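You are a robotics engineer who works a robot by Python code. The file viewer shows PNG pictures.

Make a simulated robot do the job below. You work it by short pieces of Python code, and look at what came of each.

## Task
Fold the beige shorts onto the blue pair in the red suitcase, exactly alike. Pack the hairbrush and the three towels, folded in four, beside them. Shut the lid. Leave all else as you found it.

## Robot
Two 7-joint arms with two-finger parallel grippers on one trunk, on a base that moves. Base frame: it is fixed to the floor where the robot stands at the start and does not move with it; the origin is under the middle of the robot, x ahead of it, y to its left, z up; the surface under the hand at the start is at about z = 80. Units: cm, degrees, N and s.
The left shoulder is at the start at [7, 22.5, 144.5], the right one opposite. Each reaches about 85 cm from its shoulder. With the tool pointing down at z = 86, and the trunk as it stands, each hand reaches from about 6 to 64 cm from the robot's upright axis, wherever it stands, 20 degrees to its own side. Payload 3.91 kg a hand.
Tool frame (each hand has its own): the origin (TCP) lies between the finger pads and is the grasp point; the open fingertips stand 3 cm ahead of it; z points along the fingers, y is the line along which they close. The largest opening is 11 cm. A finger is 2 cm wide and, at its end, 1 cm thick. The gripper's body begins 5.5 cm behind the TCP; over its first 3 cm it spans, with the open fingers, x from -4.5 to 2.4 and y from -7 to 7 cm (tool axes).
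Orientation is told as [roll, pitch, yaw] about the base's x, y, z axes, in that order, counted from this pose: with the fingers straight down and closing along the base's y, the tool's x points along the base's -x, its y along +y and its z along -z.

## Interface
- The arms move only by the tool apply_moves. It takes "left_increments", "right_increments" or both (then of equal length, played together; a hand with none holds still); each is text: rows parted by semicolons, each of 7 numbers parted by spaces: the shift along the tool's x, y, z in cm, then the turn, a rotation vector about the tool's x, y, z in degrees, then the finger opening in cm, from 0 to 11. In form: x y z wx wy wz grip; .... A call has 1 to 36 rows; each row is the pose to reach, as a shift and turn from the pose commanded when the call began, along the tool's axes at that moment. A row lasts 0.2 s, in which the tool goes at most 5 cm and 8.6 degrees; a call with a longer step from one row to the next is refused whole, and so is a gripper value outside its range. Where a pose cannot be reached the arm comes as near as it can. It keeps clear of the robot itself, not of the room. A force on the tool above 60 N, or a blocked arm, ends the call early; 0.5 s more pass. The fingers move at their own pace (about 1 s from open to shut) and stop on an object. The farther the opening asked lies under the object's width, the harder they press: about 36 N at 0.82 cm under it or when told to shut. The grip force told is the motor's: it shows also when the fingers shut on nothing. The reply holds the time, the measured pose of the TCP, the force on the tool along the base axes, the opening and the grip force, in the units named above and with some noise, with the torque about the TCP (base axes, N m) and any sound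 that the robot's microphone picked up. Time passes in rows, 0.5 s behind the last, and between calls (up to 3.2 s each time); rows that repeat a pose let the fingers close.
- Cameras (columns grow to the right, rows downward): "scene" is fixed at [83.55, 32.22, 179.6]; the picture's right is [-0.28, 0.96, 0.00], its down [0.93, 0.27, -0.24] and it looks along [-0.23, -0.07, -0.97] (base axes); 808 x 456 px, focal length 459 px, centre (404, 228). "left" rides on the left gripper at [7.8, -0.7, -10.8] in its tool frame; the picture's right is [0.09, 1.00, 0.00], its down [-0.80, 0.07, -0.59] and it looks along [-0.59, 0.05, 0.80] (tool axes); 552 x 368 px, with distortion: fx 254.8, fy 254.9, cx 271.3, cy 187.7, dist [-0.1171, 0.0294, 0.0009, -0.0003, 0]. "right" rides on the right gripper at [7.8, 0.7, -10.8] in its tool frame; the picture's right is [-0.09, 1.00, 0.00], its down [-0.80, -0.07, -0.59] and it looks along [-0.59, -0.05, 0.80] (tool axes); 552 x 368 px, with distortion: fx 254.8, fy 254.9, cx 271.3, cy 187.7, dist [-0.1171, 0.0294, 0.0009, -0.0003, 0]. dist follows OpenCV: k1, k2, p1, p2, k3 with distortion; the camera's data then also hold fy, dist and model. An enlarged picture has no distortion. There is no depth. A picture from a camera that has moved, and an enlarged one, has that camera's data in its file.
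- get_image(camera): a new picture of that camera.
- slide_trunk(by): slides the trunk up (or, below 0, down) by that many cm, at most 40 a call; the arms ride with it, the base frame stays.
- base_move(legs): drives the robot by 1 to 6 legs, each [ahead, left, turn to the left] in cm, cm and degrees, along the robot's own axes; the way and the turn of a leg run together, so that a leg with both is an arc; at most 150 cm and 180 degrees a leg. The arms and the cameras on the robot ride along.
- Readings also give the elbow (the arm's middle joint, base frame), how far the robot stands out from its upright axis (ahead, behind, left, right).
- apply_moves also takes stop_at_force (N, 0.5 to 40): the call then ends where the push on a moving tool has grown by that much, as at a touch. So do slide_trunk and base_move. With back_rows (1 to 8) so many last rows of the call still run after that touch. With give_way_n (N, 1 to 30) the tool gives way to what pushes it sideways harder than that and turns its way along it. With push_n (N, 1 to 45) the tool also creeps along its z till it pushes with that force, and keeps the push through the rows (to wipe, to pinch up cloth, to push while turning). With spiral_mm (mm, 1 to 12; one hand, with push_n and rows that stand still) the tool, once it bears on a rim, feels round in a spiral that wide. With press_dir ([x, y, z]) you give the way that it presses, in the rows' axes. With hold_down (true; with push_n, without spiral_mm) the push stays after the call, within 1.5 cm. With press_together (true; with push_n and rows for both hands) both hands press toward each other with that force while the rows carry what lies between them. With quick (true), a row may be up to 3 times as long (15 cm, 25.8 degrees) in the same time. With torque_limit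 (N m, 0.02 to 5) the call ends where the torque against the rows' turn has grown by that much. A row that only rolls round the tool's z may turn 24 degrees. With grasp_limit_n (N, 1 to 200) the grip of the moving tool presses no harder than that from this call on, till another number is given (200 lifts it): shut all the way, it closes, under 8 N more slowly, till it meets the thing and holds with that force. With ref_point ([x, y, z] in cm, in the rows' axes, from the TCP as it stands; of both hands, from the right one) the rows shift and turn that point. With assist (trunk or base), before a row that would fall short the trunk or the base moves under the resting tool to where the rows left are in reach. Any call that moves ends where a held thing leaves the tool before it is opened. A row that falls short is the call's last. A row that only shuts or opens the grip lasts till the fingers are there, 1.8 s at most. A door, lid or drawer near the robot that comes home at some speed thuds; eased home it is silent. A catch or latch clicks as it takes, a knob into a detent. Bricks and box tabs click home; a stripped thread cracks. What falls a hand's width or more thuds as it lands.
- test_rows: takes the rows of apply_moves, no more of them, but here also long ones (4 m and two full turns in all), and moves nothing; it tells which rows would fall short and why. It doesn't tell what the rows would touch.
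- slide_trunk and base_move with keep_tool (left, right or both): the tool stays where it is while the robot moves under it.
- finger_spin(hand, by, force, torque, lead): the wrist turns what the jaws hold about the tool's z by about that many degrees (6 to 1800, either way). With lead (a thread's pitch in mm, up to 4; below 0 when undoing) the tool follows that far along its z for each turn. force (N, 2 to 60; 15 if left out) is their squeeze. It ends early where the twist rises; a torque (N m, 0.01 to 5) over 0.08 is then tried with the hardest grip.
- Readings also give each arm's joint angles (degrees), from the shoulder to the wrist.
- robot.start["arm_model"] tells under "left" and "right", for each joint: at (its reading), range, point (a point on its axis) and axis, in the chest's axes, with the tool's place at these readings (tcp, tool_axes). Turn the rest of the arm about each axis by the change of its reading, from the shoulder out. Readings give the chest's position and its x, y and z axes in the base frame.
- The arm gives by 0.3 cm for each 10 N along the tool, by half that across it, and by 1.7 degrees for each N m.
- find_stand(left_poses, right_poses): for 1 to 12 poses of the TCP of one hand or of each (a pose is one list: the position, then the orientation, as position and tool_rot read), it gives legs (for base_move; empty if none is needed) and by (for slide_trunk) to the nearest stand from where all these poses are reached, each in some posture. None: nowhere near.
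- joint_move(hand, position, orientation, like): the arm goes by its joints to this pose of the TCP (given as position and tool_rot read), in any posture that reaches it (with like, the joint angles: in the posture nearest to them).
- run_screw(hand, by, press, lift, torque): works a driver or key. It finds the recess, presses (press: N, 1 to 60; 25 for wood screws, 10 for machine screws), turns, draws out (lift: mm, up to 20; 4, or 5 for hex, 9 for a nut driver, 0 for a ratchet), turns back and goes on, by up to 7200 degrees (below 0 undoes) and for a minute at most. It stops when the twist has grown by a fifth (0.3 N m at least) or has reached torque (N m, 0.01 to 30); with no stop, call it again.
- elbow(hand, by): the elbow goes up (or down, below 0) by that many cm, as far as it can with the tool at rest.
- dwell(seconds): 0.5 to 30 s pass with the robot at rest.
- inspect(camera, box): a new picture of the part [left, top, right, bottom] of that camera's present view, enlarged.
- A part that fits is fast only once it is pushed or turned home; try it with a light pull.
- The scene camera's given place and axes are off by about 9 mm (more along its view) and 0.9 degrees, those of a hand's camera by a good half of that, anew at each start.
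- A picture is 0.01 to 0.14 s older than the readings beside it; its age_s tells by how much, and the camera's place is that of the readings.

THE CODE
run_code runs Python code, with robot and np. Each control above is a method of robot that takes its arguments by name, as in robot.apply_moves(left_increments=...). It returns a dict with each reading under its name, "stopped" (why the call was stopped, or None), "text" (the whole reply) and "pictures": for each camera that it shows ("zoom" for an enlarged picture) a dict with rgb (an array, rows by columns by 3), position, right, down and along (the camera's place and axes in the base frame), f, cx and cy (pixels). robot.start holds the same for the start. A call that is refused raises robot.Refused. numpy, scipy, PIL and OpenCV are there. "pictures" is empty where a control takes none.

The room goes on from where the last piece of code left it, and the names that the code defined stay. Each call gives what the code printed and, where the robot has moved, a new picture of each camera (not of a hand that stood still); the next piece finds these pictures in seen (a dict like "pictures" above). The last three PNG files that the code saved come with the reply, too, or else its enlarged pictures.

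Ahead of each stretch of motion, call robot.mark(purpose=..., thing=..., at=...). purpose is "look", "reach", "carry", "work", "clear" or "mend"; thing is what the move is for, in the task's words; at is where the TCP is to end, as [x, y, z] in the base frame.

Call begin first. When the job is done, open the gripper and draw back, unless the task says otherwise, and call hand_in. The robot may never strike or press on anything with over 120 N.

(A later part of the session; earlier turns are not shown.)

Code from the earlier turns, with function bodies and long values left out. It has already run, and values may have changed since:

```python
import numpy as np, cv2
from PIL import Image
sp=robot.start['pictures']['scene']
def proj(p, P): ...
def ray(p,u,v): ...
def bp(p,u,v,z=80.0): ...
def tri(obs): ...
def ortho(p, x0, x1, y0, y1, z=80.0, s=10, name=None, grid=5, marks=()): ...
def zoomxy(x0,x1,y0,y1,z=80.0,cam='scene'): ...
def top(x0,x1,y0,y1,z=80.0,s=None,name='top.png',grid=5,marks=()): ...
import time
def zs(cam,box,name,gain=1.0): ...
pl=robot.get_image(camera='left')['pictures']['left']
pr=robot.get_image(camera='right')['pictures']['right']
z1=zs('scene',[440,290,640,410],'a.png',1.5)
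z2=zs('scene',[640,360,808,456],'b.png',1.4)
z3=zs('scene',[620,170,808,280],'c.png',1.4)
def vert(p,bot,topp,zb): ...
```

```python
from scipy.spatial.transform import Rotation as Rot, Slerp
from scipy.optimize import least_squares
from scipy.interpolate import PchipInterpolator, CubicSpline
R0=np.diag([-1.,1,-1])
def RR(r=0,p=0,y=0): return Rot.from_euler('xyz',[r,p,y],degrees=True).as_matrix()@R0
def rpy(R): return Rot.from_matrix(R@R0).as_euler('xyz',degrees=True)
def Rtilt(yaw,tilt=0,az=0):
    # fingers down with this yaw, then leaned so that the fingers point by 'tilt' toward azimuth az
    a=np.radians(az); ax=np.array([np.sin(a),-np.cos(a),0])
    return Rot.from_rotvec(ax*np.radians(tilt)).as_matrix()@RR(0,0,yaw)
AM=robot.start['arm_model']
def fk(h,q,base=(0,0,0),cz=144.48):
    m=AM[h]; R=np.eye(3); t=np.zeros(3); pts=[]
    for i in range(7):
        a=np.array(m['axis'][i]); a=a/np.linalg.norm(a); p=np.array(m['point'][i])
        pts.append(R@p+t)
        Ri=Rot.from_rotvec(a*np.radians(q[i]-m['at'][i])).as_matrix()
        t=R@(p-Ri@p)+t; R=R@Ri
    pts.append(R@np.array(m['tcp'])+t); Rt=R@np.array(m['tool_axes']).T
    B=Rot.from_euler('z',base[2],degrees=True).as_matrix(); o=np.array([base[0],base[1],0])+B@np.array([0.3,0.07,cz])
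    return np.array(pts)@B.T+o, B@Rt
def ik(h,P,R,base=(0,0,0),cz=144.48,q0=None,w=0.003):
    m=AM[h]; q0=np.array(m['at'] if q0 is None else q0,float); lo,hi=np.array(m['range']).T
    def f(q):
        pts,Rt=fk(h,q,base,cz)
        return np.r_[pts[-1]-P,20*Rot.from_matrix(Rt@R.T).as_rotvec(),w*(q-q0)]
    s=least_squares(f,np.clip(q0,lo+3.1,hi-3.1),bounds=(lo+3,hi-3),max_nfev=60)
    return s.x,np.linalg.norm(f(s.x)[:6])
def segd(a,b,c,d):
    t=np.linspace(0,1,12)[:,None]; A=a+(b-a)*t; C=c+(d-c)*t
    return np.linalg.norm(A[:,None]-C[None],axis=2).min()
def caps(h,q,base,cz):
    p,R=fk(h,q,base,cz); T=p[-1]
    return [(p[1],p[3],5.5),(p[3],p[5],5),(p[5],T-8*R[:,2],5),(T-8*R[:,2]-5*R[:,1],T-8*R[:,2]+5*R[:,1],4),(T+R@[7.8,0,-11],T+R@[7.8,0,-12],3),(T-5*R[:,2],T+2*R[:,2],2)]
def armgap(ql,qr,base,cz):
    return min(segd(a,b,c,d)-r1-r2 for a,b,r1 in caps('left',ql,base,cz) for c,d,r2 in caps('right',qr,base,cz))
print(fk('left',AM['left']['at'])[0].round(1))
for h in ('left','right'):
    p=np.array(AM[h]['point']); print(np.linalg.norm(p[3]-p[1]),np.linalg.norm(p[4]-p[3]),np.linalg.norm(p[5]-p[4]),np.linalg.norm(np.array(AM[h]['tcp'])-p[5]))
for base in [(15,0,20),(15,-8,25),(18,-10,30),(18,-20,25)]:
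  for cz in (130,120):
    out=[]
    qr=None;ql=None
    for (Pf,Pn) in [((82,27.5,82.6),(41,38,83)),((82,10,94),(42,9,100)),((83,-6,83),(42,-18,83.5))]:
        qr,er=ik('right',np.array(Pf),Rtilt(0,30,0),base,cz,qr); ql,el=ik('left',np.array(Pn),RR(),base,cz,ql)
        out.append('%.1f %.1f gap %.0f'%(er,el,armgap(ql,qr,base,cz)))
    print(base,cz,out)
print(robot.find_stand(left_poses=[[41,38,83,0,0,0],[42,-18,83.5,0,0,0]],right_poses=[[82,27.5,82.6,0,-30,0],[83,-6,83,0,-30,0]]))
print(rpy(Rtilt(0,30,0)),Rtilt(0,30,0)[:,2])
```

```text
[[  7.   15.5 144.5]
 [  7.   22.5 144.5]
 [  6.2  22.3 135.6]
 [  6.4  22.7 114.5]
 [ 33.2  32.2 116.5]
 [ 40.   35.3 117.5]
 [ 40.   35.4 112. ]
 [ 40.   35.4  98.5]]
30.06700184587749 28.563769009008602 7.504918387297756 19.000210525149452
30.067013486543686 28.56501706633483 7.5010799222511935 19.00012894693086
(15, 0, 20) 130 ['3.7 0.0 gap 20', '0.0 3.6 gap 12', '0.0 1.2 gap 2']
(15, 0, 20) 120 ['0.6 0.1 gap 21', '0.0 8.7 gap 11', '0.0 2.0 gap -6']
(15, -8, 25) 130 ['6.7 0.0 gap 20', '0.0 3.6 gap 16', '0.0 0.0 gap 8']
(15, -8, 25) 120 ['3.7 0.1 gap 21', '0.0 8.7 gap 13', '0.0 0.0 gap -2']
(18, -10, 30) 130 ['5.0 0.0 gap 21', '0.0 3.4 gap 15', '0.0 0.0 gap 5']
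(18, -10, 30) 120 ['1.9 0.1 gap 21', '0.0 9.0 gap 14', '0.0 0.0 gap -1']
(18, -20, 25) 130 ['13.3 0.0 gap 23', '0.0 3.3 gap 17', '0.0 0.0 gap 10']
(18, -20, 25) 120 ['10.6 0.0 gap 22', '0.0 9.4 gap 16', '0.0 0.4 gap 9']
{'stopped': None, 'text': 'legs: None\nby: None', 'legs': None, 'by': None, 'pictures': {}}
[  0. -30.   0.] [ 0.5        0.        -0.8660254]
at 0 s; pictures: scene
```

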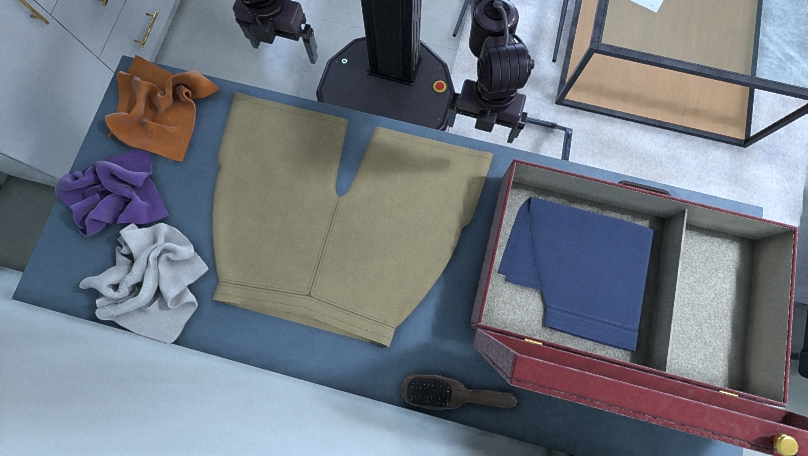

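```python
def margin(h,q):
    lo,hi=np.array(AM[h]['range']).T; m=np.minimum(q-lo,hi-q); return m.min(),int(m.argmin())+1
def evalseq(seq,cz):
    qr=None;ql=None
    for base,Pf,Rf,Pn,Rn in seq:
        qr,er=ik('right',np.array(Pf,float),Rf,base,cz,qr); ql,el=ik('left',np.array(Pn,float),Rn,base,cz,ql)
        print('  ',base,'err %.1f %.1f gap %.0f'%(er,el,armgap(ql,qr,base,cz)),'R',qr.round(0),'L',ql.round(0),'elb',fk('right',qr,base,cz)[0][3].round(0),fk('left',ql,base,cz)[0][3].round(0))
for cz in (128,122):
  for hd in (20,32):
    b1=(13,2,hd); b2=(13,-20,hd)
    print(cz,hd)
    evalseq([(b1,(81.3,28,82.6),Rtilt(0,45,0),(38.5,38.5,83),Rtilt(0,30,0)),
             (b1,(81.3,21,93),Rtilt(0,45,0),(39.5,24,99),Rtilt(0,30,0)),
             (b2,(81.5,-1,93),Rtilt(0,45,0),(39.5,2,99),Rtilt(0,30,0)),
             (b2,(82.3,-8,83),Rtilt(0,45,0),(42,-20,83.5),Rtilt(0,10,0))],cz)
```

```text
128 20
   (13, 2, 20) err 2.0 0.0 gap 23 R [ 57. -20. -67.   8.   0. -41.  82.] L [-22. -20.  34. 119. -56. -63.  -3.] elb [ 45.   3. 114.] [  7.  14. 101.]
   (13, 2, 20) err 0.0 2.5 gap 16 R [ 51.   7. -59.  58.  -8. -69.  80.] L [-23. -20.   1. 141. -81. -94.  47.] elb [ 50. -10. 110.] [  7.  13. 101.]
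   (13, -20, 20) err 0.0 2.5 gap 17 R [ 51.   7. -59.  58.  -8. -68.  80.] L [-23. -20.   1. 141. -81. -94.  47.] elb [ 50. -32. 110.] [  7.  -9. 101.]
   (13, -20, 20) err 0.0 0.0 gap 8 R [ 45.  13. -65.  54.  -3. -56.  81.] L [  2.  -1. -52.  99. -58. -95.  90.] elb [ 49. -36. 108.] [15.  2. 98.]
128 32
   (13, 2, 32) err 0.0 0.0 gap 23 R [ 45.  -2. -49.  33.  20. -53.  58.] L [-19. -20.  19. 114. -40. -69. -18.] elb [ 48.   1. 108.] [  6.  13. 101.]
   (13, 2, 32) err 0.0 0.0 gap 18 R [ 36.  17. -45.  74.  21. -73.  50.] L [-23.  -4. -18. 140. -41. -91.  22.] elb [ 50. -10. 105.] [ -0.  17. 100.]
   (13, -20, 32) err 0.0 0.0 gap 18 R [ 36.  17. -45.  73.  21. -73.  50.] L [-23.  -4. -18. 140. -41. -91.  22.] elb [ 50. -32. 106.] [ -0.  -5. 100.]
   (13, -20, 32) err 0.0 0.0 gap 7 R [ 26.  21. -41.  69.  18. -59.  53.] L [  6.  -1. -67.  97. -22. -92.  57.] elb [ 48. -36. 103.] [12.  3. 98.]
122 20
   (13, 2, 20) err 0.0 1.1 gap 22 R [ 57. -19. -55.  17.  10. -51.  65.] L [ -11.  -20.   10.  127.   81.  -90. -119.] elb [ 46.   2. 108.] [12. 15. 94.]
   (13, 2, 20) err 0.0 4.8 gap 14 R [ 48.   5. -51.  66.   7. -76.  57.] L [  38.   41.  -78.  141.   81. -112.  -15.] elb [ 49. -10. 103.] [ 20.  48. 103.]
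   (13, -20, 20) err 0.0 4.8 gap 14 R [ 49.   5. -51.  65.   7. -76.  57.] L [  38.   41.  -78.  141.   81. -112.  -14.] elb [ 50. -32. 103.] [ 20.  26. 104.]
   (13, -20, 20) err 0.0 0.0 gap 6 R [ 39.  13. -51.  65.   8. -64.  59.] L [  30.    3.  -94.  105.   74. -112.    4.] elb [ 48. -37. 100.] [26.  8. 96.]
122 32
   (13, 2, 32) err 0.0 0.9 gap 23 R [ 44.   3. -48.  49.  23. -63.  52.] L [  -7.  -20.   -2.  119.   81.  -87. -118.] elb [ 49.  -2. 101.] [11. 15. 94.]
   (13, 2, 32) err 0.0 0.8 gap 18 R [ 39.  18. -43.  80.  23. -81.  44.] L [  43.   33.  -83.  141.   81. -112.  -19.] elb [ 52. -10. 100.] [ 14.  47. 103.]
   (13, -20, 32) err 0.0 0.8 gap 18 R [ 39.  18. -43.  79.  23. -81.  44.] L [  43.   33.  -84.  141.   81. -112.  -19.] elb [ 52. -32. 100.] [ 14.  25. 103.]
   (13, -20, 32) err 0.0 0.0 gap 5 R [ 26.  23. -37.  79.  20. -67.  46.] L [  28.   -6.  -96.   97.   74. -110.   -7.] elb [ 48. -37.  97.] [21.  5. 96.]
at 0 s; pictures: none, as the robot has not moved
```

```python
st=robot.start
def pose(h,s=None):
    s=s or st
    return np.array(s[h+'_position'],float), RR(*s[h+'_tool_rot'])
def tips(h,s=None):
    s=s or st
    P,R=pose(h,s); w=s[h+'_grip_width']/2
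    return np.array([P+R@[x,sg*y,3] for sg in(-1,1) for x,y in((-1,w),(1,w),(1,w+1),(-1,w+1))])
def overlay(p,pts,sc=1,col=(255,255,0)):
    im=np.ascontiguousarray(p['rgb']).copy()
    im=(255*(im/255.)**(1/1.5)).astype(np.uint8)
    if sc!=1: im=cv2.resize(im,None,fx=sc,fy=sc,interpolation=cv2.INTER_CUBIC)
    for u,v in proj(p,pts): cv2.circle(im,(int(round((u+.5)*sc-.5)),int(round((v+.5)*sc-.5))),2,col,-1)
    return im
def zoom_at(P,half=60,cam='scene',p=None):
    p=p or sp; u,v=proj(p,np.array(P,float)); H,W=p['rgb'].shape[:2]; hh=half*H/W
    return robot.inspect(camera=cam,box=[int(max(0,u-half)),int(max(0,v-hh)),int(min(W,u+half)),int(min(H,v+hh))])['pictures']['zoom']
zl=zoom_at(pose('left')[0]); zr=zoom_at(pose('right')[0])
Image.fromarray(np.vstack([overlay(zl,tips('left')),overlay(zr,tips('right'))])).save('a.png')
Image.fromarray(np.vstack([overlay(pl,tips('left'),2)[150:520],overlay(pr,tips('right'),2)[150:520]])).save('b.png')
cal0=dict(zl=zl,zr=zr,pl=pl,pr=pr)
print(proj(zl,tips('left')).round(0),proj(zr,tips('right')).round(0))
print(proj(pl,tips('left')).round(1),proj(pr,tips('right')).round(1))
```

```text
[[202. 257.]
 [220. 198.]
 [187. 189.]
 [170. 248.]
 [563. 354.]
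 [578. 294.]
 [611. 303.]
 [596. 363.]] [[248. 277.]
 [272. 220.]
 [240. 212.]
 [216. 269.]
 [602. 372.]
 [624. 314.]
 [656. 322.]
 [634. 380.]]
[[182.4 163.7]
 [178.8 134.7]
 [162.2 133.7]
 [166.9 162.6]
 [352.9 176.3]
 [361.6 149.3]
 [377.  150.7]
 [367.4 177.5]] [[190.  174.9]
 [181.4 148.1]
 [166.3 149.6]
 [175.8 176. ]
 [358.3 162.2]
 [361.8 133.6]
 [378.1 132.6]
 [373.6 161.2]]
at 0 s; pictures: a.png, b.png
```

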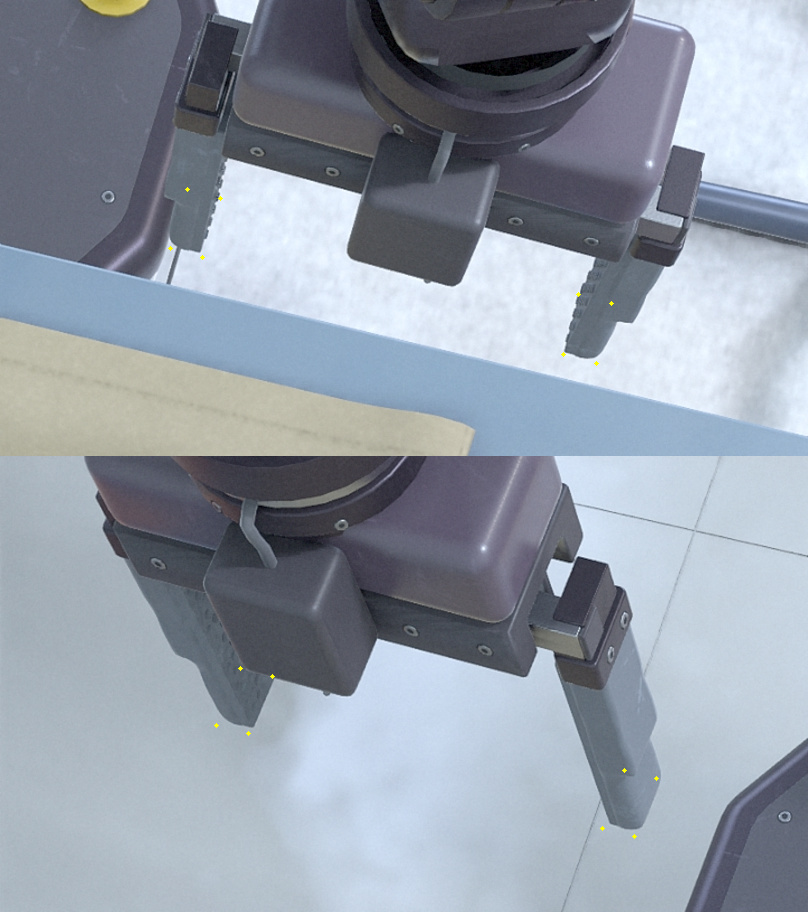

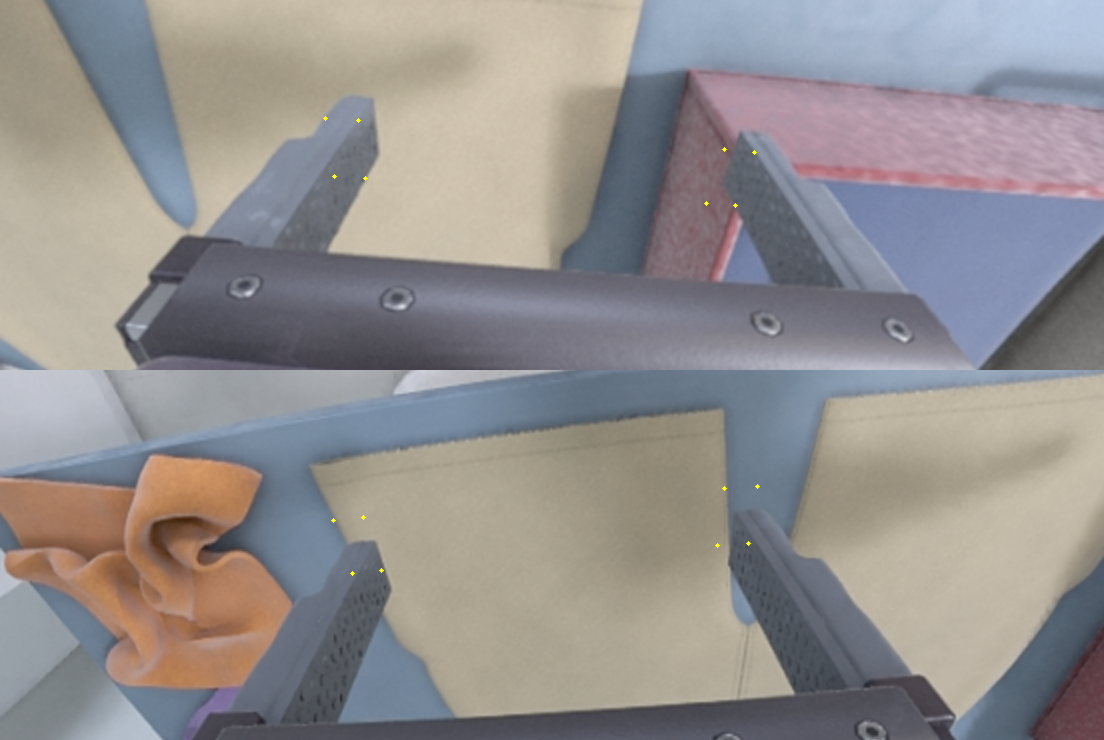

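```python
CAL={'scene':np.zeros(6),'left':np.zeros(6),'right':np.zeros(6)}
def fix(p,cam,c=None):
    c=CAL[cam] if c is None else c
    M=np.stack([p['right'],p['down'],p['along']],1); U,_,Vt=np.linalg.svd(M); M=U@Vt
    M2=M@Rot.from_rotvec(np.radians(c[3:])).as_matrix()
    q=dict(p); q['position']=np.array(p['position'])+M@c[:3]; q['right'],q['down'],q['along']=M2.T
    return q
tl=tips('left'); tr=tips('right')
KN=[('left',pl,tl[1],(186.8,124.8),1.5),('left',pl,tl[0],(188.8,152.3),2),('left',pl,tl[5],(369.8,141.3),1.5),('left',pl,tl[4],(363.3,169.8),2),
    ('right',pr,tr[1],(187.8,160),1.5),('right',pr,tr[0],(194.3,186),2),('right',pr,tr[5],(367.3,145.5),1.5),('right',pr,tr[4],(364.8,173),2),
    ('scene',zl,tl[0],(201,254),3),('scene',zl,tl[4],(564,353),3),('scene',zr,tr[0],(253,272),3),('scene',zr,tr[4],(609,368),3)]
# table points: scene pixel from the ortho reading
def so(x,y): return tuple(proj(sp,np.array([x,y,80.])))
TP=[[('scene',sp,so(39.05,-23.3)),('right',pr,(155.3,122))],
    [('scene',sp,so(38.35,5.0)),('right',pr,(361.8,94.5)),('left',pl,tuple(proj(pl,np.array([38.15,6.2,80.]))))],
    [('scene',sp,so(38.1,11.9)),('right',pr,(413,89.5)),('left',pl,tuple(proj(pl,np.array([37.9,12.9,80.]))))],
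    [('scene',sp,so(37.0,40.1)),('left',pl,tuple(proj(pl,np.array([37.2,40.8,80.]))))],
    [('scene',sp,so(57.2,9.05)),('right',pr,(372,202)),('left',pl,tuple(proj(pl,np.array([56.5,10.1,80.]))))]]
def ba(KN,TP,zprior=(80.3,1.0)):
    x0=np.r_[np.zeros(18),80.3,np.concatenate([bp(t[0][1],*t[0][2])[:2] for t in TP])]
    def f(x):
        C=dict(scene=x[:6],left=x[6:12],right=x[12:18]); r=[x[:3]/0.6,x[3:6]/0.6,x[6:9]/0.35,x[9:12]/0.35,x[12:15]/0.35,x[15:18]/0.35,[(x[18]-zprior[0])/zprior[1]]]
        for cam,p,P,uv,s in KN: r.append((proj(fix(p,cam,C[cam]),P)-uv)/s)
        for i,t in enumerate(TP):
            P=np.r_[x[19+2*i:21+2*i],x[18]]
            for cam,p,uv in t: r.append((proj(fix(p,cam,C[cam]),P)-uv)/(0.6 if cam=='scene' else 1.2))
        return np.concatenate(r)
    s=least_squares(f,x0); return s.x,f(s.x)
x,res=ba(KN,TP); print(x[:18].reshape(3,6).round(2),x[18],x[19:].reshape(-1,2).round(2),res.round(1))
CAL.update(scene=x[:6],left=x[6:12],right=x[12:18])
```

```text
[[-0.09 -0.6  -0.45 -0.49  0.04 -0.15]
 [-0.36  0.53  0.01 -0.01 -0.45 -0.59]
 [-0.35 -0.62 -0.14  0.32 -0.05  0.18]] 80.31312339577312 [[ 39.82 -23.  ]
 [ 38.85   5.13]
 [ 38.57  11.98]
 [ 37.55  40.12]
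 [ 57.52   9.1 ]] [-0.2 -1.  -0.7 -0.8  0.1 -0.2 -1.   1.5  0.  -0.  -1.3 -1.7 -1.  -1.8
 -0.4  0.9 -0.2  0.5  0.   0.5  0.   0.8  1.   0.1  0.1 -1.4 -0.4  0.
 -0.   0.9 -0.1 -0.3 -0.  -0.9  0.   1.  -0.  -0.4 -0.4  0.1 -0.4 -0.8
 -0.6  0.2  1.3 -0.8 -1.   0.3  0.2 -0.  -0.1 -0.3  0.2  0.1  0.1  0.2
 -0.1 -0.3  0.2 -0.4  1.2  0.1 -1.  -0.1 -0.6  0.8  0.8 -0.4  0.6]
at 0 s; pictures: none, as the robot has not moved
```

```python
from scipy.interpolate import CubicHermiteSpline
CMD={'left':None,'right':None}; GR={'left':11.,'right':11.}
sp_raw=sp; sp=fix(sp_raw,'scene')
def brief(r):
    print('t=%.1f stopped=%s base=%s chest z=%.1f'%(r['time'],r['stopped'],r['robot x, y, heading'],r['chest position'][2]))
    for h in ('left','right'):
        print('  %s p=%s rot=%s F=%s grip=%.2f (%.0f N) q=%s elb=%s'%(h[0].upper(),r[h+'_position'],r[h+'_tool_rot'],r[h+'_ft_force'],r[h+'_grip_width'],r[h+'_grip_force'],np.round(r[h+'_joint angles']).astype(int).tolist(),r[h+'_elbow']))
    known=('time','left_','right_','trunk travel','robot x','stands out','chest','at ')
    ex=[l for l in r['text'].split('\n') if l.strip() and not l.startswith(known)]
    if ex: print('  >>',' | '.join(ex))
def upd(r,show=True):
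    global st; st=r
    if show: brief(r)
    return r
def cmd(h):
    P,R=pose(h); c=CMD[h]
    if c is not None and np.linalg.norm(c[0]-P)<0.7 and np.degrees(Rot.from_matrix(c[1]@R.T).magnitude())<2: return c
    return P,R
def herm(ts,V):
    V=np.array(V,float); d=PchipInterpolator(ts,V).derivative()(ts); d[0]=0; d[-1]=0
    return CubicHermiteSpline(ts,V,d)
def sample(h,wps,T,linear=False):
    P0,Rs=cmd(h); ts=[0]; Ps=[P0]; Vs=[np.zeros(3)]; Gs=[GR[h]]
    for t,P,R,g in wps:
        ts.append(t); Ps.append(Ps[-1] if P is None else np.array(P,float))
        Vs.append(Vs[-1] if R is None else Rot.from_matrix(Rs.T@R).as_rotvec()); Gs.append(Gs[-1] if g is None else g)
    tt=np.minimum(np.arange(1,int(round(T/0.2))+1)*0.2,ts[-1])
    if linear:
        f=lambda V: np.stack([np.interp(tt,ts,np.array(V)[:,i]) for i in range(3)],1)
        Pp,Vv=f(Ps),f(Vs)
    else: Pp,Vv=herm(ts,Ps)(tt),herm(ts,Vs)(tt)
    G=np.interp(tt,ts,Gs)
    rows=np.c_[(Pp-P0)@Rs,np.degrees(Vv),G]
    return rows,(Pp[-1],Rs@Rot.from_rotvec(Vv[-1]).as_matrix()),Pp,[Rs@Rot.from_rotvec(v).as_matrix() for v in Vv]
def txt(rows): return '; '.join(' '.join('%.3f'%v for v in r) for r in rows)
def go(left=None,right=None,test=False,linear=False,show=True,**kw):
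    T=max(w[-1][0] for w in (left,right) if w); args={}; ends={}
    for h,w in (('left',left),('right',right)):
        if w:
            rows,end,_,_=sample(h,w,T,linear); args[h+'_increments']=txt(rows); ends[h]=(end,rows[-1,6])
            d=np.diff(np.vstack([np.zeros(7),rows]),axis=0)
            if test: print(h,len(rows),'rows, max step %.1f cm %.1f deg'%(np.linalg.norm(d[:,:3],axis=1).max(),np.linalg.norm(d[:,3:6],axis=1).max()))
    if test:
        print(robot.test_rows(**args)['text']); return
    r=robot.apply_moves(**args,**kw)
    for h,(end,g) in ends.items():
        CMD[h]=end if (r['stopped'] is None and 'push_n' not in kw and 'give_way_n' not in kw) else None; GR[h]=g
    return upd(r,show)
def drive(x,y,hd,**kw):
    bx,by,bh=st['robot x, y, heading']; th=np.radians(hd-bh); a=np.radians(bh)
    d=np.array([[np.cos(a),np.sin(a)],[-np.sin(a),np.cos(a)]])@[x-bx,y-by]
    M=np.eye(2) if abs(th)<1e-3 else np.array([[np.sin(th),-(1-np.cos(th))],[1-np.cos(th),np.sin(th)]])/th
    v=np.linalg.solve(M,d); t0=st['time']
    r=robot.base_move(legs=[[round(float(v[0]),2),round(float(v[1]),2),round(float(hd-bh),2)]],**kw)
    CMD['left']=CMD['right']=None; print('drive took %.1f s for %.1f cm'%(r['time']-t0,np.linalg.norm(v)))
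    return upd(r)
def trunk(z,**kw):
    r=robot.slide_trunk(by=round(float(z-st['chest position'][2]),2),**kw); CMD['left']=CMD['right']=None; return upd(r)
def pic(cam): return fix(robot.get_image(camera=cam)['pictures'][cam],cam)
def zoomxy(x0,x1,y0,y1,z=80.0,cam='scene'):
    p=sp if cam=='scene' else pic(cam)
    uv=proj(p,np.array([[x0,y0,z],[x0,y1,z],[x1,y0,z],[x1,y1,z]],float))
    H,W=p['rgb'].shape[:2]
    l,t=np.maximum(uv.min(0),0); r,b=np.minimum(uv.max(0),[W,H])
    return fix(robot.inspect(camera=cam,box=[int(l),int(t),int(r),int(b)])['pictures']['zoom'],cam)
robot.mark(purpose='reach',thing='beige shorts',at=[39,38.5,88])
drive(13,2,32,keep_tool='left')
if st['stopped'] is None: trunk(128,keep_tool='both')
```

```text
drive took 1.8 s for 13.3 cm
t=1.8 stopped=None base=[1.79, -0.43, 4.8] chest z=144.5
  L p=[40.34, 35.48, 98.29] rot=[-0.1, 0.2, 0.2] F=[1.2, 0.3, -0.7] grip=11.02 (0 N) q=[-5, 0, 14, 103, 5, -98, -24] elb=[6.4, 23.0, 114.4]
  R p=[39.54, -3.17, 102.65] rot=[-0.1, 0.2, 4.8] F=[0.7, 0.8, -2.2] grip=11.02 (0 N) q=[-6, 3, -29, 111, 0, -105, 29] elb=[9.9, -22.8, 114.5]
  >> cut short: leg 1
t=2.2 stopped=None base=[1.8, -0.43, 4.8] chest z=144.5
  L p=[40.28, 35.47, 98.31] rot=[-0.1, 0.2, 0.2] F=[1.4, 0.3, -0.9] grip=11.02 (0 N) q=[-5, 0, 14, 103, 5, -98, -24] elb=[6.4, 23.0, 114.4]
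  R p=[39.48, -3.19, 102.67] rot=[-0.1, 0.1, 4.8] F=[0.6, 0.7, -2.1] grip=11.02 (0 N) q=[-6, 3, -29, 111, 0, -105, 29] elb=[9.8, -22.8, 114.5]
  >> left hand out of reach, approached as far as the arm can: row 1
at 2 s; pictures: scene, right
```

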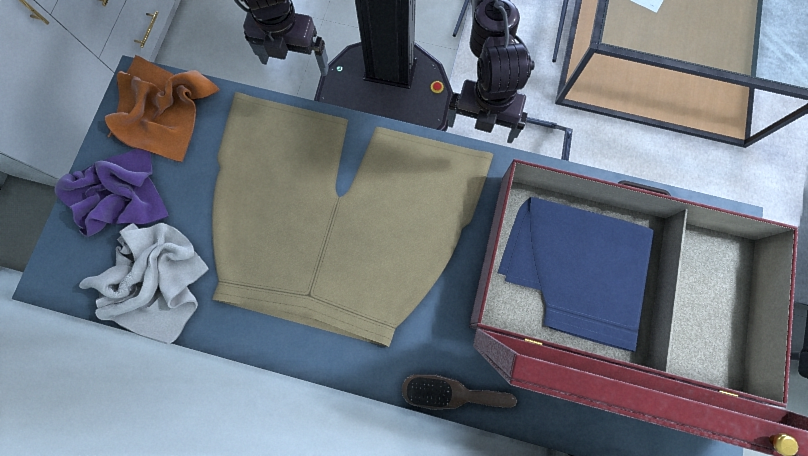

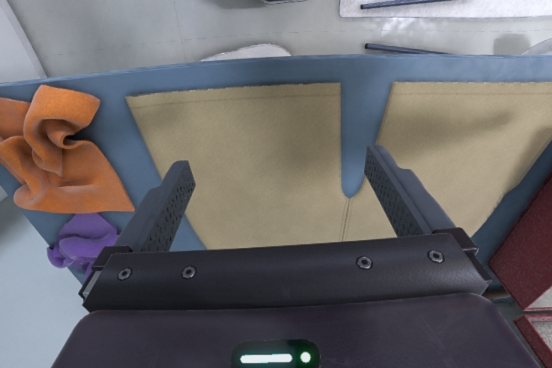

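```python
print(st['text'])
for rows in ['0 0 -2 0 0 0 11','0 0 -5 0 0 0 11; 0 0 -10 0 0 0 11; 0 0 -16 0 0 0 11','3 0 0 0 0 0 11; 6 0 0 0 0 0 11','0 -4 0 0 0 0 11; 0 -8 0 0 0 0 11','0 0 4 0 0 0 11']:
    print(rows,'->',robot.test_rows(left_increments=rows)['text'])
    print('   right ->',robot.test_rows(right_increments=rows)['text'])
```

```text
time: 2.2
left_position: [40.28, 35.47, 98.31]
left_tool_rot: [-0.1, 0.2, 0.2]
left_ft_force: [1.4, 0.3, -0.9]
left_torque: [-0.08, 0.43, 0.02]
left_grip_width: 11.02
left_grip_force: 0.1
left_joint angles: [-5.1, -0.5, 14.4, 103.0, 5.3, -98.1, -24.3]
left_elbow: [6.4, 23.0, 114.4]
left hand out of reach, approached as far as the arm can: row 1
right_position: [39.48, -3.19, 102.67]
right_tool_rot: [-0.1, 0.1, 4.8]
right_ft_force: [0.6, 0.7, -2.1]
right_torque: [-0.19, 0.19, 0.03]
right_grip_width: 11.02
right_grip_force: 0.0
right_joint angles: [-5.5, 3.1, -28.6, 111.2, 0.1, -104.9, 28.7]
right_elbow: [9.8, -22.8, 114.5]
trunk travel left (down, up): [-93.8, 0.2]
robot x, y, heading: [1.8, -0.43, 4.8]
stands out: [46.0, 26.0, 39.0, 30.0]
chest position: [2.38, -0.08, 144.48]
chest axes: [[0.9965, 0.0839, -0.0024], [-0.0839, 0.9965, -0.0007], [0.0023, 0.0008, 1.0]]
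0 0 -2 0 0 0 11 -> every row is in reach
   right -> every row is in reach
0 0 -5 0 0 0 11; 0 0 -10 0 0 0 11; 0 0 -16 0 0 0 11 -> left hand would fall short: row 1, 2, 3 (row 1: the arm would meet the robot's body; short by 1.3 cm and 0.0 degrees; another posture of the arm reaches the last pose; with assist the robot looks for a place from which the rows are in reach)
   right -> right hand would fall short: row 2, 3 (row 2: the arm would meet the robot's body; short by 4.8 cm and 0.0 degrees; another posture of the arm reaches the last pose; with assist the robot looks for a place from which the rows are in reach)
3 0 0 0 0 0 11; 6 0 0 0 0 0 11 -> every row is in reach
   right -> every row is in reach
0 -4 0 0 0 0 11; 0 -8 0 0 0 0 11 -> every row is in reach
   right -> right hand would fall short: row 2 (row 2: the arm would meet the robot's body; short by 0.6 cm and 0.0 degrees; another posture of the arm reaches the last pose; with assist the robot looks for a place from which the rows are in reach)
0 0 4 0 0 0 11 -> every row is in reach
   right -> every row is in reach
at 2 s; pictures: scene
```

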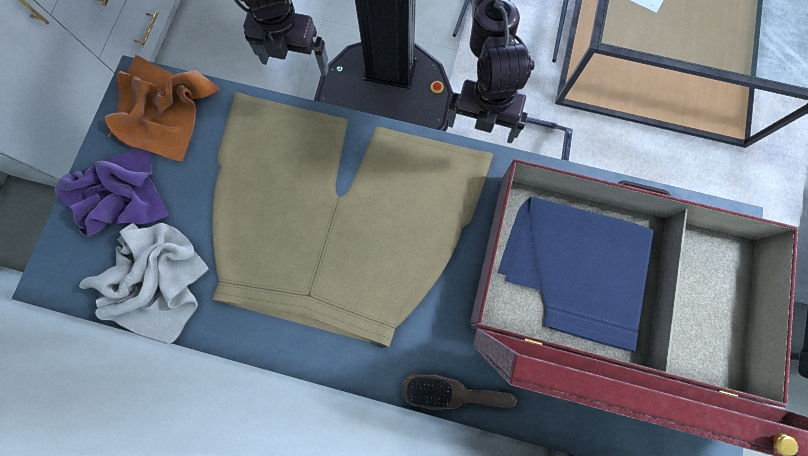

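```python
def Rz(a): return Rot.from_euler('z',a,degrees=True).as_matrix()
def tocur(P,R,base,cz):
    b=st['robot x, y, heading']; M=Rz(b[2]-base[2])
    return M@(np.array(P,float)-[base[0],base[1],cz])+[b[0],b[1],st['chest position'][2]], M@R
def tst(left=None,right=None,pr_=True):
    # lists of (P,R,base,cz)
    a={}
    for h,w in (('left',left),('right',right)):
        if w:
            P0,Rs=cmd(h); rows=[]
            for e in w:
                P,R=tocur(*e) if len(e)==4 else e
                rows.append(np.r_[(np.array(P)-P0)@Rs,np.degrees(Rot.from_matrix(Rs.T@R).as_rotvec()),5])
            a[h+'_increments']=txt(rows)
    t=robot.test_rows(**a)['text'].replace('; with assist the robot looks for a place from which the rows are in reach','')
    if pr_: print(t)
    return t
def foldseq(b1,b2,cz,tf=45,tn=30,te=10,hn=99):
    R_=[((81.3,28,88),Rtilt(0,tf,0),b1,cz),((81.3,28,82.6),Rtilt(0,tf,0),b1,cz),((81.3,21,93),Rtilt(0,tf,0),b1,cz),((82.3,-8,83),Rtilt(0,tf,0),b2,cz)]
    L_=[((38.5,38.5,88),Rtilt(0,tn,0),b1,cz),((38.5,38.5,83),Rtilt(0,tn,0),b1,cz),((39.5,24,hn),Rtilt(0,tn,0),b1,cz),((42,-20,83.5),Rtilt(0,te,0),b2,cz)]
    return L_,R_
for cz in (134,128):
  for hd in (32,45):
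    L_,R_=foldseq((13,2,hd),(13,-20,hd),cz)
    print(cz,hd); tst(left=L_); tst(right=R_); tst(L_,R_)
```

```text
134 32
left hand would fall short: row 1, 2, 3, 4 (row 1: the arm would meet the robot's body; short by 9.8 cm and 26.0 degrees; the last pose is in reach with the trunk moved by -55.0 cm)
right hand would fall short: row 2 (row 2: the arm is stretched; short by 1.0 cm and 0.0 degrees; another posture of the arm reaches the last pose)
left hand would fall short: row 1, 2, 3, 4 (row 1: the arm would meet the robot's body; short by 9.9 cm and 26.0 degrees; the last pose is in reach with the trunk moved by -55.0 cm)
right hand would fall short: row 2 (row 2: the arm is stretched; short by 1.0 cm and 0.0 degrees; another posture of the arm reaches the last pose)
134 45
left hand would fall short: row 1, 2, 3, 4 (row 1: the arm would meet the robot's body; short by 14.5 cm and 29.0 degrees; no clear posture reaches the last pose from here; it does with the base 0.0 cm ahead and -10.0 to the left; it does with the tool turned by [-19.0, -23.0, 0.0] degrees about the base axes)
every row is in reach
left hand would fall short: row 1, 2, 3, 4 (row 1: the arm would meet the robot's body; short by 14.5 cm and 29.0 degrees; no clear posture reaches the last pose from here; it does with the base 0.0 cm ahead and -10.0 to the left; it does with the tool turned by [-19.0, -23.0, 0.0] degrees about the base axes)
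128 32
left hand would fall short: row 1, 2, 3, 4 (row 1: the arm would meet the robot's body; short by 6.5 cm and 16.0 degrees; the last pose is in reach with the trunk moved by -45.0 cm)
every row is in reach
left hand would fall short: row 1, 2, 3, 4 (row 1: the arm would meet the robot's body; short by 6.1 cm and 15.0 degrees; the last pose is in reach with the trunk moved by -45.0 cm)
128 45
left hand would fall short: row 1, 2, 3, 4 (row 1: the arm would meet the robot's body; short by 9.6 cm and 19.0 degrees; no clear posture reaches the last pose from here; it does with the base -7.1 cm ahead and -7.1 to the left and the trunk moved by -30.0)
every row is in reach
left hand would fall short: row 1, 2, 3, 4 (row 1: the arm would meet the robot's body; short by 9.6 cm and 19.0 degrees; no clear posture reaches the last pose from here; it does with the base -7.1 cm ahead and -7.1 to the left and the trunk moved by -30.0)
at 2 s; pictures: scene
```

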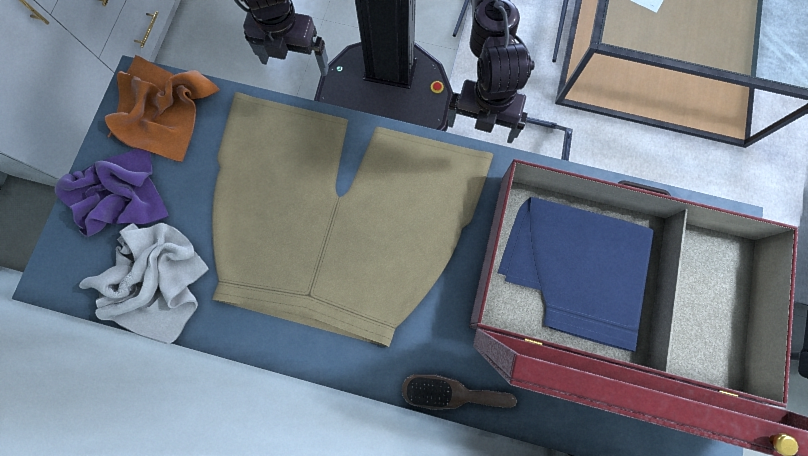

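```python
def code(t):
    if 'every row' in t: return '.'
    c='B' if "robot's body" in t else 'S' if 'stretched' in t else 'O' if 'other' in t.split(';')[0] else 'J'
    return c.lower() if 'another posture' in t else c
t0=time.time(); seen_msgs=set()
def gridmap(h,R,dz,xs,ys):
    print('dz',dz,'   y:',list(ys))
    for x in xs:
        s=''
        for y in ys:
            t=tst(pr_=False,**{h:[((x,y,100),R,(0,0,0),100+dz)]}); s+=code(t)+' '
            if '(' in t: seen_msgs.add(t.split('(')[1].split(';')[0].split(':')[1])
        print('  x',x,s)
for dz in (45,32):
    gridmap('left',RR(),dz,range(20,61,8),range(-20,51,10))
print(time.time()-t0,seen_msgs)
```

```text
dz 45    y: [-20, -10, 0, 10, 20, 30, 40, 50]
  x 20 B B b b . . . . 
  x 28 B B B b b . . . 
  x 36 B B B b b . . . 
  x 44 B b b b b . . . 
  x 52 B B b b . . . . 
  x 60 B B b . . . . . 
dz 32    y: [-20, -10, 0, 10, 20, 30, 40, 50]
  x 20 B B B B B B b j 
  x 28 B B B b b b b j 
  x 36 B B B b b b b j 
  x 44 B b b b b b b b 
  x 52 B b b b b b b . 
  x 60 B B b b b b . . 
14.773979187011719 {' joint 6 at its end ', " the arm would meet the robot's body"}
at 2 s; pictures: scene
```

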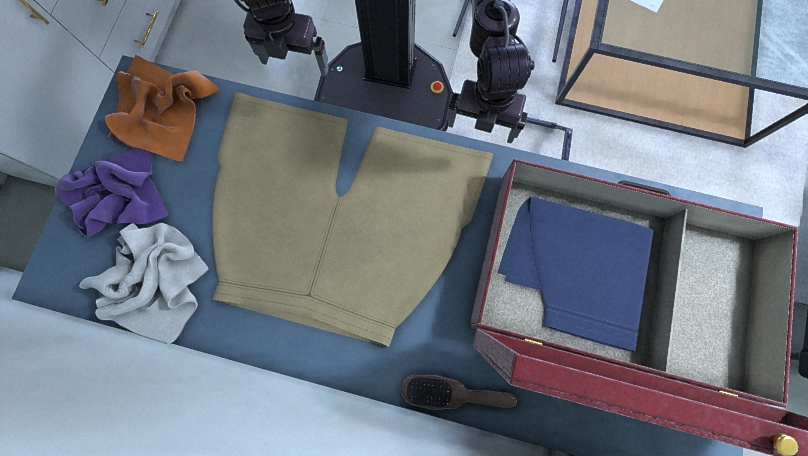

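```python
def jac(h,q,base,cz):
    p0,Ra=fk(h,q,base,cz); J=np.zeros((6,7))
    for i in range(7):
        d=np.array(q,float); d[i]+=0.05; p1,Rb=fk(h,d,base,cz)
        J[:3,i]=(p1[-1]-p0[-1])/0.05; J[3:,i]=20*Rot.from_matrix(Rb@Ra.T).as_rotvec()/0.05
    return J,p0,Ra
def follow(h,q,P,R,base,cz,step=1.5):
    q=np.array(q,float); lo,hi=np.array(AM[h]['range']).T
    for it in range(200):
        J,p0,Ra=jac(h,q,base,cz); e=np.r_[P-p0[-1],20*Rot.from_matrix(R@Ra.T).as_rotvec()]; n=np.linalg.norm(e)
        if n<0.03: break
        if n>step: e*=step/n
        q=np.clip(q+J.T@np.linalg.solve(J@J.T+1e-4*np.eye(6),e),lo,hi)
    return q,n
b=st['robot x, y, heading']
for h,d in (('left',(0,0,3.7)),('left',(0,-8,0)),('left',(-6,0,0)),('right',(0,0,5.2)),('right',(0,-7.4,0)),('right',(-6,0,0))):
    q=st[h+'_joint angles']; p,R=fk(h,q,b,144.48)
    q2,_=follow(h,q,p[-1]+d,R,b,144.48); print(h,d,q2.round(1),fk(h,q2)[0][3].round(1))
q=robot.start['left_joint angles']; p,R=fk('left',q); print(follow('left',q,p[-1],R,b,144.48)[0].round(1),st['left_joint angles'])
for h in ('left','right'):
  for nm,v in (('up',(0,0,-1)),('down',(0,0,1)),('back',(1,0,0)),('fwd',(-1,0,0)),('+y',(0,1,0)),('-y',(0,-1,0))):
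    t=robot.test_rows(**{h+'_increments':txt([np.r_[np.array(v)*k,0,0,0,11] for k in range(1,31)])})['text']
    print(h,nm,t[:30],t[t.find('('):][:90] if '(' in t else '')
```

```text
left (0, 0, 3.7) [  -4.3    0.3   14.2  108.     5.3 -104.1  -23.9] [  6.7  23.1 114.5]
left (0, -8, 0) [ -8.9   1.1   0.5 106.6   8.1 -98.  -13.1] [  4.4  23.1 114.6]
left (-6, 0, 0) [-15.2  -4.4  18.  112.7   4.7 -97.1 -27.8] [  1.   20.8 115.1]
right (0, 0, 5.2) [-3.000e+00  1.700e+00 -2.870e+01  1.170e+02  1.000e-01 -1.135e+02
  2.870e+01] [  7.2 -22.5 114.4]
right (0, -7.4, 0) [ -12.6    3.6  -16.3  117.4   -0.8 -104.3   17.5] [  2.4 -23.8 114.8]
right (-6, 0, 0) [ -12.8    9.3  -34.5  119.7    0.8 -103.9   34.9] [  2.  -26.2 115.1]
[ -4.8  -0.5  14.7 102.7   5.3 -97.8 -24.7] [-5.1, -0.5, 14.4, 103.0, 5.3, -98.1, -24.3]
left up left hand would fall short: ro (row 5: the arm would meet the robot's body; short by 0.9 cm and 0.0 degrees; another post
left down left hand would fall short: ro (row 30: the arm is stretched; short by 1.1 cm and 0.0 degrees; the last pose is in reach 
left back left hand would fall short: ro (row 25: the arm would meet the robot's body; short by 1.0 cm and 0.0 degrees; another pos
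left fwd left hand would fall short: ro (row 27: the arm is stretched; short by 1.1 cm and 0.0 degrees; the last pose is in reach 
left +y every row is in reach 
left -y left hand would fall short: ro (row 9: the arm would meet the robot's body; short by 0.8 cm and 0.0 degrees; the last pos
right up right hand would fall short: r (row 6: the arm would meet the robot's body; short by 0.8 cm and 0.0 degrees; another post
right down every row is in reach 
right back every row is in reach 
right fwd every row is in reach 
right +y right hand would fall short: r (row 15: the arm would meet the robot's body; short by 0.5 cm and 0.0 degrees; no clear po
right -y right hand would fall short: r (row 8: the arm would meet the robot's body; short by 0.6 cm and 0.0 degrees; another post
at 2 s; pictures: scene
```

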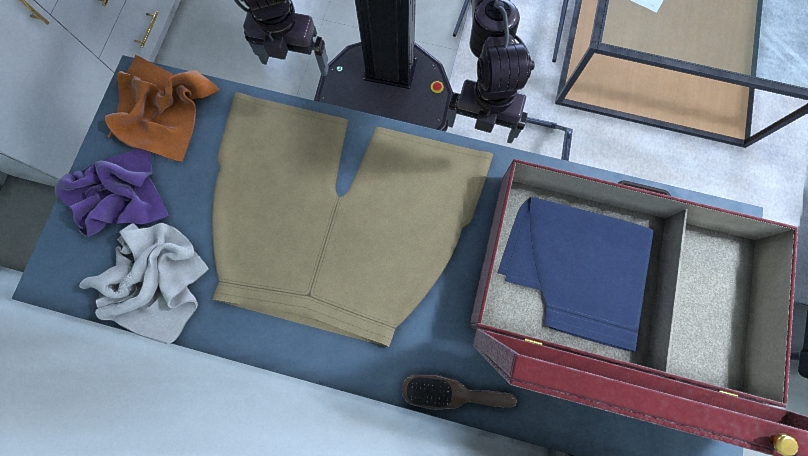

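```python
import re
def probe(h,targets,n=30,other=None):
    # straight segments in the chest's present frame; returns the emulated joints at the first failing row
    b=st['robot x, y, heading']; cz=st['chest position'][2]
    P0,Ra=cmd(h); seq=[]
    m=n//len(targets)
    for e in targets:
        P,R=tocur(*e) if len(e)==4 else e
        v=Rot.from_matrix(Ra.T@R).as_rotvec()
        for k in range(1,m+1): seq.append((P0+(np.array(P)-P0)*k/m,Ra@Rot.from_rotvec(v*k/m).as_matrix()))
        P0,Ra=np.array(P,float),R
    kw={h:seq}
    if other is not None: kw['right' if h=='left' else 'left']=[other]*len(seq)
    t=tst(pr_=False,**kw); t=[l for l in t.split('\n') if l.startswith(h)]
    mm=re.search(r'\(row (\d+): ([^;]*);',t[0]) if t else None
    k=int(mm.group(1)) if mm else len(seq)
    q=st[h+'_joint angles']
    for P,R in seq[:k]: q,_=follow(h,q,P,R,b,cz,3)
    pts=fk(h,q,(0,0,0),0)[0]
    print(h,'row',k,'of',len(seq),mm.group(2) if mm else 'OK',q.round(0),'elb',pts[3].round(0),'wrist',pts[5].round(0),'tcp',pts[7].round(0))
away=((50,-50,100),Rtilt(0,30,0),(0,0,0),144)
for cz in (134,128):
  for hd in (32,45):
    L_,R_=foldseq((13,2,hd),(13,-20,hd),cz); probe('left',L_[:1],other=away)
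rng=np.random.default_rng(0)
for i in range(16):
    P=(rng.uniform(15,45),rng.uniform(-15,30),100); R=Rtilt(rng.uniform(-100,-40),rng.uniform(0,30),rng.uniform(-90,0)); cz=100+rng.uniform(30,58)
    probe('left',[((42,35,100),R,(0,0,0),148),(P,R,(0,0,0),cz)],other=away)
```

```text
left row 13 of 30 the arm would meet the robot's body [-11. -13.  16. 110.  -0. -86. -35.] elb [  3.  16. -29.] wrist [ 37.  28. -28.] tcp [ 41.  26. -46.]
left row 12 of 30 the arm would meet the robot's body [-10. -11.  10. 108.  -0. -88. -32.] elb [  4.  17. -29.] wrist [ 39.  25. -28.] tcp [ 42.  23. -46.]
left row 20 of 30 the arm would meet the robot's body [-14. -20.  15. 119.  -4. -86. -41.] elb [  2.  13. -28.] wrist [ 35.  25. -24.] tcp [ 41.  22. -42.]
left row 19 of 30 the arm would meet the robot's body [-12. -16.   5. 114.  -4. -87. -37.] elb [  3.  15. -29.] wrist [ 38.  21. -24.] tcp [ 43.  17. -42.]
left row 30 of 30 OK [  1.   2. -43.  83. -11. -82. -44.] elb [  9.  22. -30.] wrist [ 34.  -3. -37.] tcp [ 34.  -3. -56.]
left row 29 of 30 joint 4, 5 at its end (1 is at the shoulder) [ -25.   15.  -23.  144.   65.  -87. -104.] elb [ -4.  30. -27.] wrist [ 25.  21. -15.] tcp [ 34.  19. -32.]
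left row 29 of 30 the arm would meet the robot's body [ 12.  -9. -47.  82.   2. -92. -11.] elb [ 15.  16. -28.] wrist [ 39. -10. -26.] tcp [ 41. -10. -45.]
left row 30 of 30 OK [-19.  20. -41. 118. -20. -87. -34.] elb [ -1.  31. -28.] wrist [ 23.   5. -29.] tcp [ 24.   4. -48.]
left row 7 of 30 the arm would meet the robot's body [ -3. -15.  32. 105.  -7. -86. -48.] elb [  7.  16. -29.] wrist [ 37.  35. -29.] tcp [ 42.  34. -47.]
left row 8 of 30 the arm would meet the robot's body [ -2. -13.  34. 103. -20. -87. -67.] elb [  7.  17. -29.] wrist [ 38.  35. -29.] tcp [ 42.  34. -47.]
left row 30 of 30 OK [-30. -23.  17. 136.  -6. -96. -65.] elb [ -5.  11. -25.] wrist [ 27.  27. -20.] tcp [ 30.  25. -39.]
left row 16 of 30 the arm would meet the robot's body [  19.  -22.   64.   93.  -31. -102. -104.] elb [ 17.  13. -27.] wrist [ 38.  41. -31.] tcp [ 41.  33. -48.]
left row 26 of 30 joint 4, 5 at its end (1 is at the shoulder) [-43. -23.  15. 144. -13. -95. -67.] elb [-11.  11. -22.] wrist [ 22.  26. -19.] tcp [ 23.  25. -38.]
left row 16 of 30 the arm would meet the robot's body [  16.  -23.   60.   97.  -30. -102.  -99.] elb [ 16.  12. -27.] wrist [ 38.  39. -30.] tcp [ 41.  32. -47.]
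left row 16 of 30 the arm would meet the robot's body [  10.  -20.   53.   97.  -40.  -96. -105.] elb [ 13.  14. -28.] wrist [ 38.  37. -30.] tcp [ 41.  32. -48.]
left row 22 of 30 the arm would meet the robot's body [-19. -10.  28. 108. -31. -84. -77.] elb [ -1.  18. -29.] wrist [ 31.  32. -33.] tcp [ 32.  31. -52.]
left row 16 of 30 the arm would meet the robot's body [  1. -14.  41.  99. -30. -87. -82.] elb [  9.  16. -29.] wrist [ 38.  37. -30.] tcp [ 41.  35. -49.]
left row 16 of 30 the arm would meet the robot's body [  3. -17.  41.  99. -23. -89. -74.] elb [ 10.  15. -29.] wrist [ 38.  36. -30.] tcp [ 42.  33. -48.]
left row 20 of 30 the arm would meet the robot's body [   6.  -23.   46.  100.   12. -103. -113.] elb [ 11.  12. -28.] wrist [ 36.  38. -32.] tcp [ 37.  30. -49.]
left row 30 of 30 OK [-17.   7.   7.  92. -16. -49. -87.] elb [  0.  26. -29.] wrist [ 35.  29. -40.] tcp [ 43.  29. -57.]
at 2 s; pictures: scene
```

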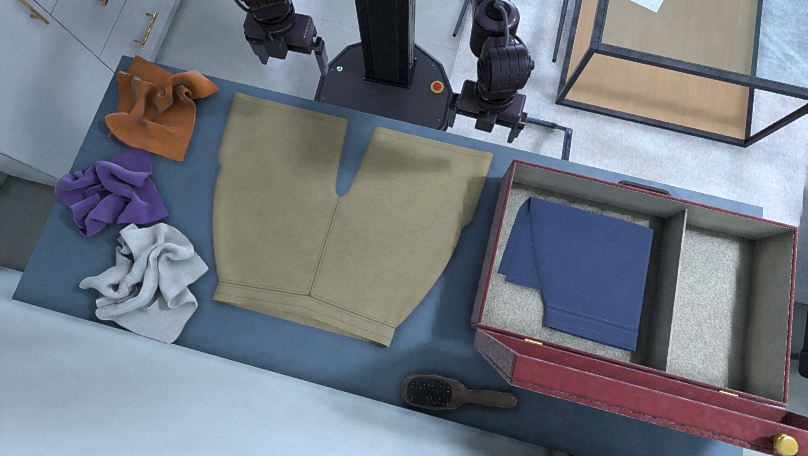

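```python
def gridmap(h,R,dz,xs,ys):
    print('dz',dz,'   y:',list(ys)); o='right' if h=='left' else 'left'
    aw=((55,-50 if o=='right' else 50,95),Rtilt(0,30,0),(0,0,0),144)
    for x in xs:
        s=''
        for y in ys:
            mid=((42,35 if h=='left' else -35,100),RR(),(0,0,0),148)
            t=tst(pr_=False,**{h:[mid,((x,y,100),R,(0,0,0),100+dz)],o:[aw,aw]}); 
            t=' '.join(l for l in t.split('\n') if l.startswith(h)) or 'every row'
            s+=code(t)+' '
        print('  x',x,s)
for dz,R in ((45,Rtilt(-25)),(45,Rtilt(-25,20,-90)),(45,Rtilt(155)),(30,Rtilt(-25,25,-25))):
    gridmap('left',R,dz,range(22,45,5),range(-25,11,5))
```

```text
dz 45    y: [-25, -20, -15, -10, -5, 0, 5, 10]
  x 22 B B . . . . . . 
  x 27 B B B . . . . . 
  x 32 B B B B B B b b 
  x 37 B B B B B B b b 
  x 42 B B B B B B b b 
dz 45    y: [-25, -20, -15, -10, -5, 0, 5, 10]
  x 22 B B . . . . b b 
  x 27 B B B . . . . . 
  x 32 B B B B B b . . 
  x 37 B B B B B b . . 
  x 42 B B B B B b b . 
dz 45    y: [-25, -20, -15, -10, -5, 0, 5, 10]
  x 22 B B B . . . . . 
  x 27 B B B . . . . . 
  x 32 B B B . . . . . 
  x 37 B B B B . . . . 
  x 42 B B B B B . . . 
dz 30    y: [-25, -20, -15, -10, -5, 0, 5, 10]
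  x 22 B B B B B B B J 
  x 27 B B B B B B J J 
  x 32 B B . . . . b j 
  x 37 B B . . . . . . 
  x 42 B B . . . B b b
at 2 s; pictures: scene
```

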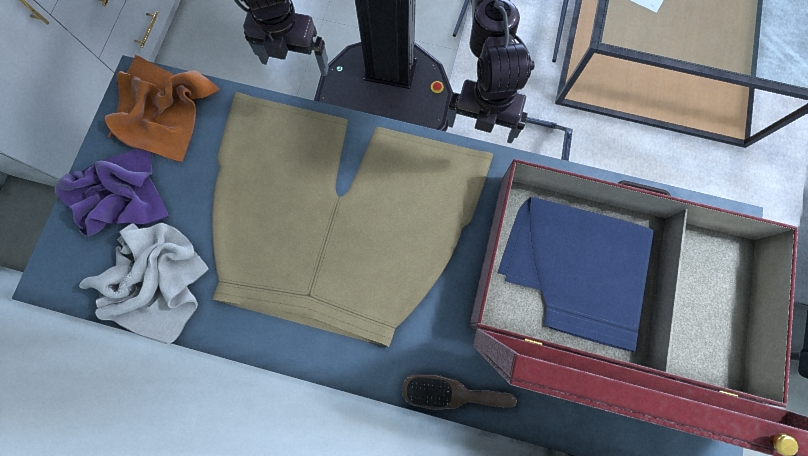

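```python
for yaw in (-40,-20,-5,5,15,25,35,45,55,70):
    probe('left',[((50,42,100),Rtilt(yaw),(0,0,0),156),((50,42,100),Rtilt(yaw),(0,0,0),124)],n=36,other=away)
for yaw in (0,15,30,45):
  for az in (-65,115):
    probe('left',[((50,42,100),Rtilt(yaw,25,az),(0,0,0),154),((50,42,100),Rtilt(yaw,25,az),(0,0,0),124)],n=36,other=away)
```

```text
left row 32 of 36 joint 6 at its end (1 is at the shoulder) [  23.    8.   25.   92.   -7. -115.  -60.] elb [ 20.  27. -26.] wrist [ 50.  42. -12.] tcp [ 51.  42. -31.]
left row 32 of 36 joint 6 at its end (1 is at the shoulder) [  23.    9.   24.   92.   -3. -115.  -43.] elb [ 20.  28. -26.] wrist [ 50.  42. -12.] tcp [ 51.  42. -31.]
left row 31 of 36 the arm would meet the robot's body [  21.   10.   22.   91.    1. -114.  -30.] elb [ 19.  28. -27.] wrist [ 50.  42. -14.] tcp [ 50.  42. -33.]
left row 29 of 36 the arm would meet the robot's body [  19.   10.   21.   88.    7. -109.  -24.] elb [ 18.  28. -27.] wrist [ 50.  42. -17.] tcp [ 50.  42. -36.]
left row 27 of 36 the arm would meet the robot's body [  17.    9.   19.   84.   12. -104.  -18.] elb [ 18.  28. -28.] wrist [ 50.  42. -21.] tcp [ 50.  42. -40.]
left row 26 of 36 the arm would meet the robot's body [  17.    9.   18.   82.   17. -101.  -12.] elb [ 17.  28. -28.] wrist [ 50.  42. -23.] tcp [ 50.  42. -42.]
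left row 25 of 36 the arm would meet the robot's body [ 17.   9.  18.  79.  21. -99.  -6.] elb [ 17.  28. -28.] wrist [ 50.  42. -25.] tcp [ 50.  42. -44.]
left row 25 of 36 the arm would meet the robot's body [ 17.   9.  16.  78.  26. -99.   0.] elb [ 18.  28. -28.] wrist [ 50.  42. -25.] tcp [ 50.  42. -44.]
left row 25 of 36 the arm would meet the robot's body [ 18.  10.  15.  78.  32. -99.   7.] elb [ 18.  28. -27.] wrist [ 50.  42. -25.] tcp [ 50.  42. -44.]
left row 32 of 36 joint 6 at its end (1 is at the shoulder) [  21.   13.   18.   92.   10. -115.   39.] elb [ 19.  30. -26.] wrist [ 50.  42. -12.] tcp [ 51.  42. -31.]
left row 30 of 36 joint 6 at its end (1 is at the shoulder) [  31.   -2.   48.   87.   -1. -115.  -41.] elb [ 24.  23. -25.] wrist [ 47.  49. -17.] tcp [ 50.  42. -34.]
left row 25 of 36 the arm would meet the robot's body [  18.   24.   -9.   77.   10. -104.  -11.] elb [ 17.  34. -26.] wrist [ 53.  35. -25.] tcp [ 50.  42. -42.]
left row 30 of 36 the arm would meet the robot's body [  30.   -1.   45.   87.    6. -115.  -30.] elb [ 23.  23. -25.] wrist [ 47.  49. -17.] tcp [ 50.  42. -34.]
left row 24 of 36 the arm would meet the robot's body [  18.   23.  -11.   74.   17. -102.   -1.] elb [ 18.  34. -26.] wrist [ 53.  35. -27.] tcp [ 50.  42. -44.]
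left row 27 of 36 the arm would meet the robot's body [  28.   -1.   45.   82.   13. -108.  -23.] elb [ 22.  23. -26.] wrist [ 47.  49. -22.] tcp [ 50.  42. -39.]
left row 23 of 36 the arm would meet the robot's body [ 19.  23. -13.  70.  24. -99.   9.] elb [ 18.  34. -26.] wrist [ 53.  35. -28.] tcp [ 50.  42. -46.]
left row 24 of 36 the arm would meet the robot's body [  27.   -1.   46.   74.   19. -101.  -16.] elb [ 22.  23. -26.] wrist [ 47.  49. -27.] tcp [ 50.  42. -44.]
left row 30 of 36 joint 6 at its end (1 is at the shoulder) [  21.   29.  -11.   86.   17. -115.   26.] elb [ 18.  36. -24.] wrist [ 53.  35. -17.] tcp [ 50.  42. -34.]
at 2 s; pictures: scene
```

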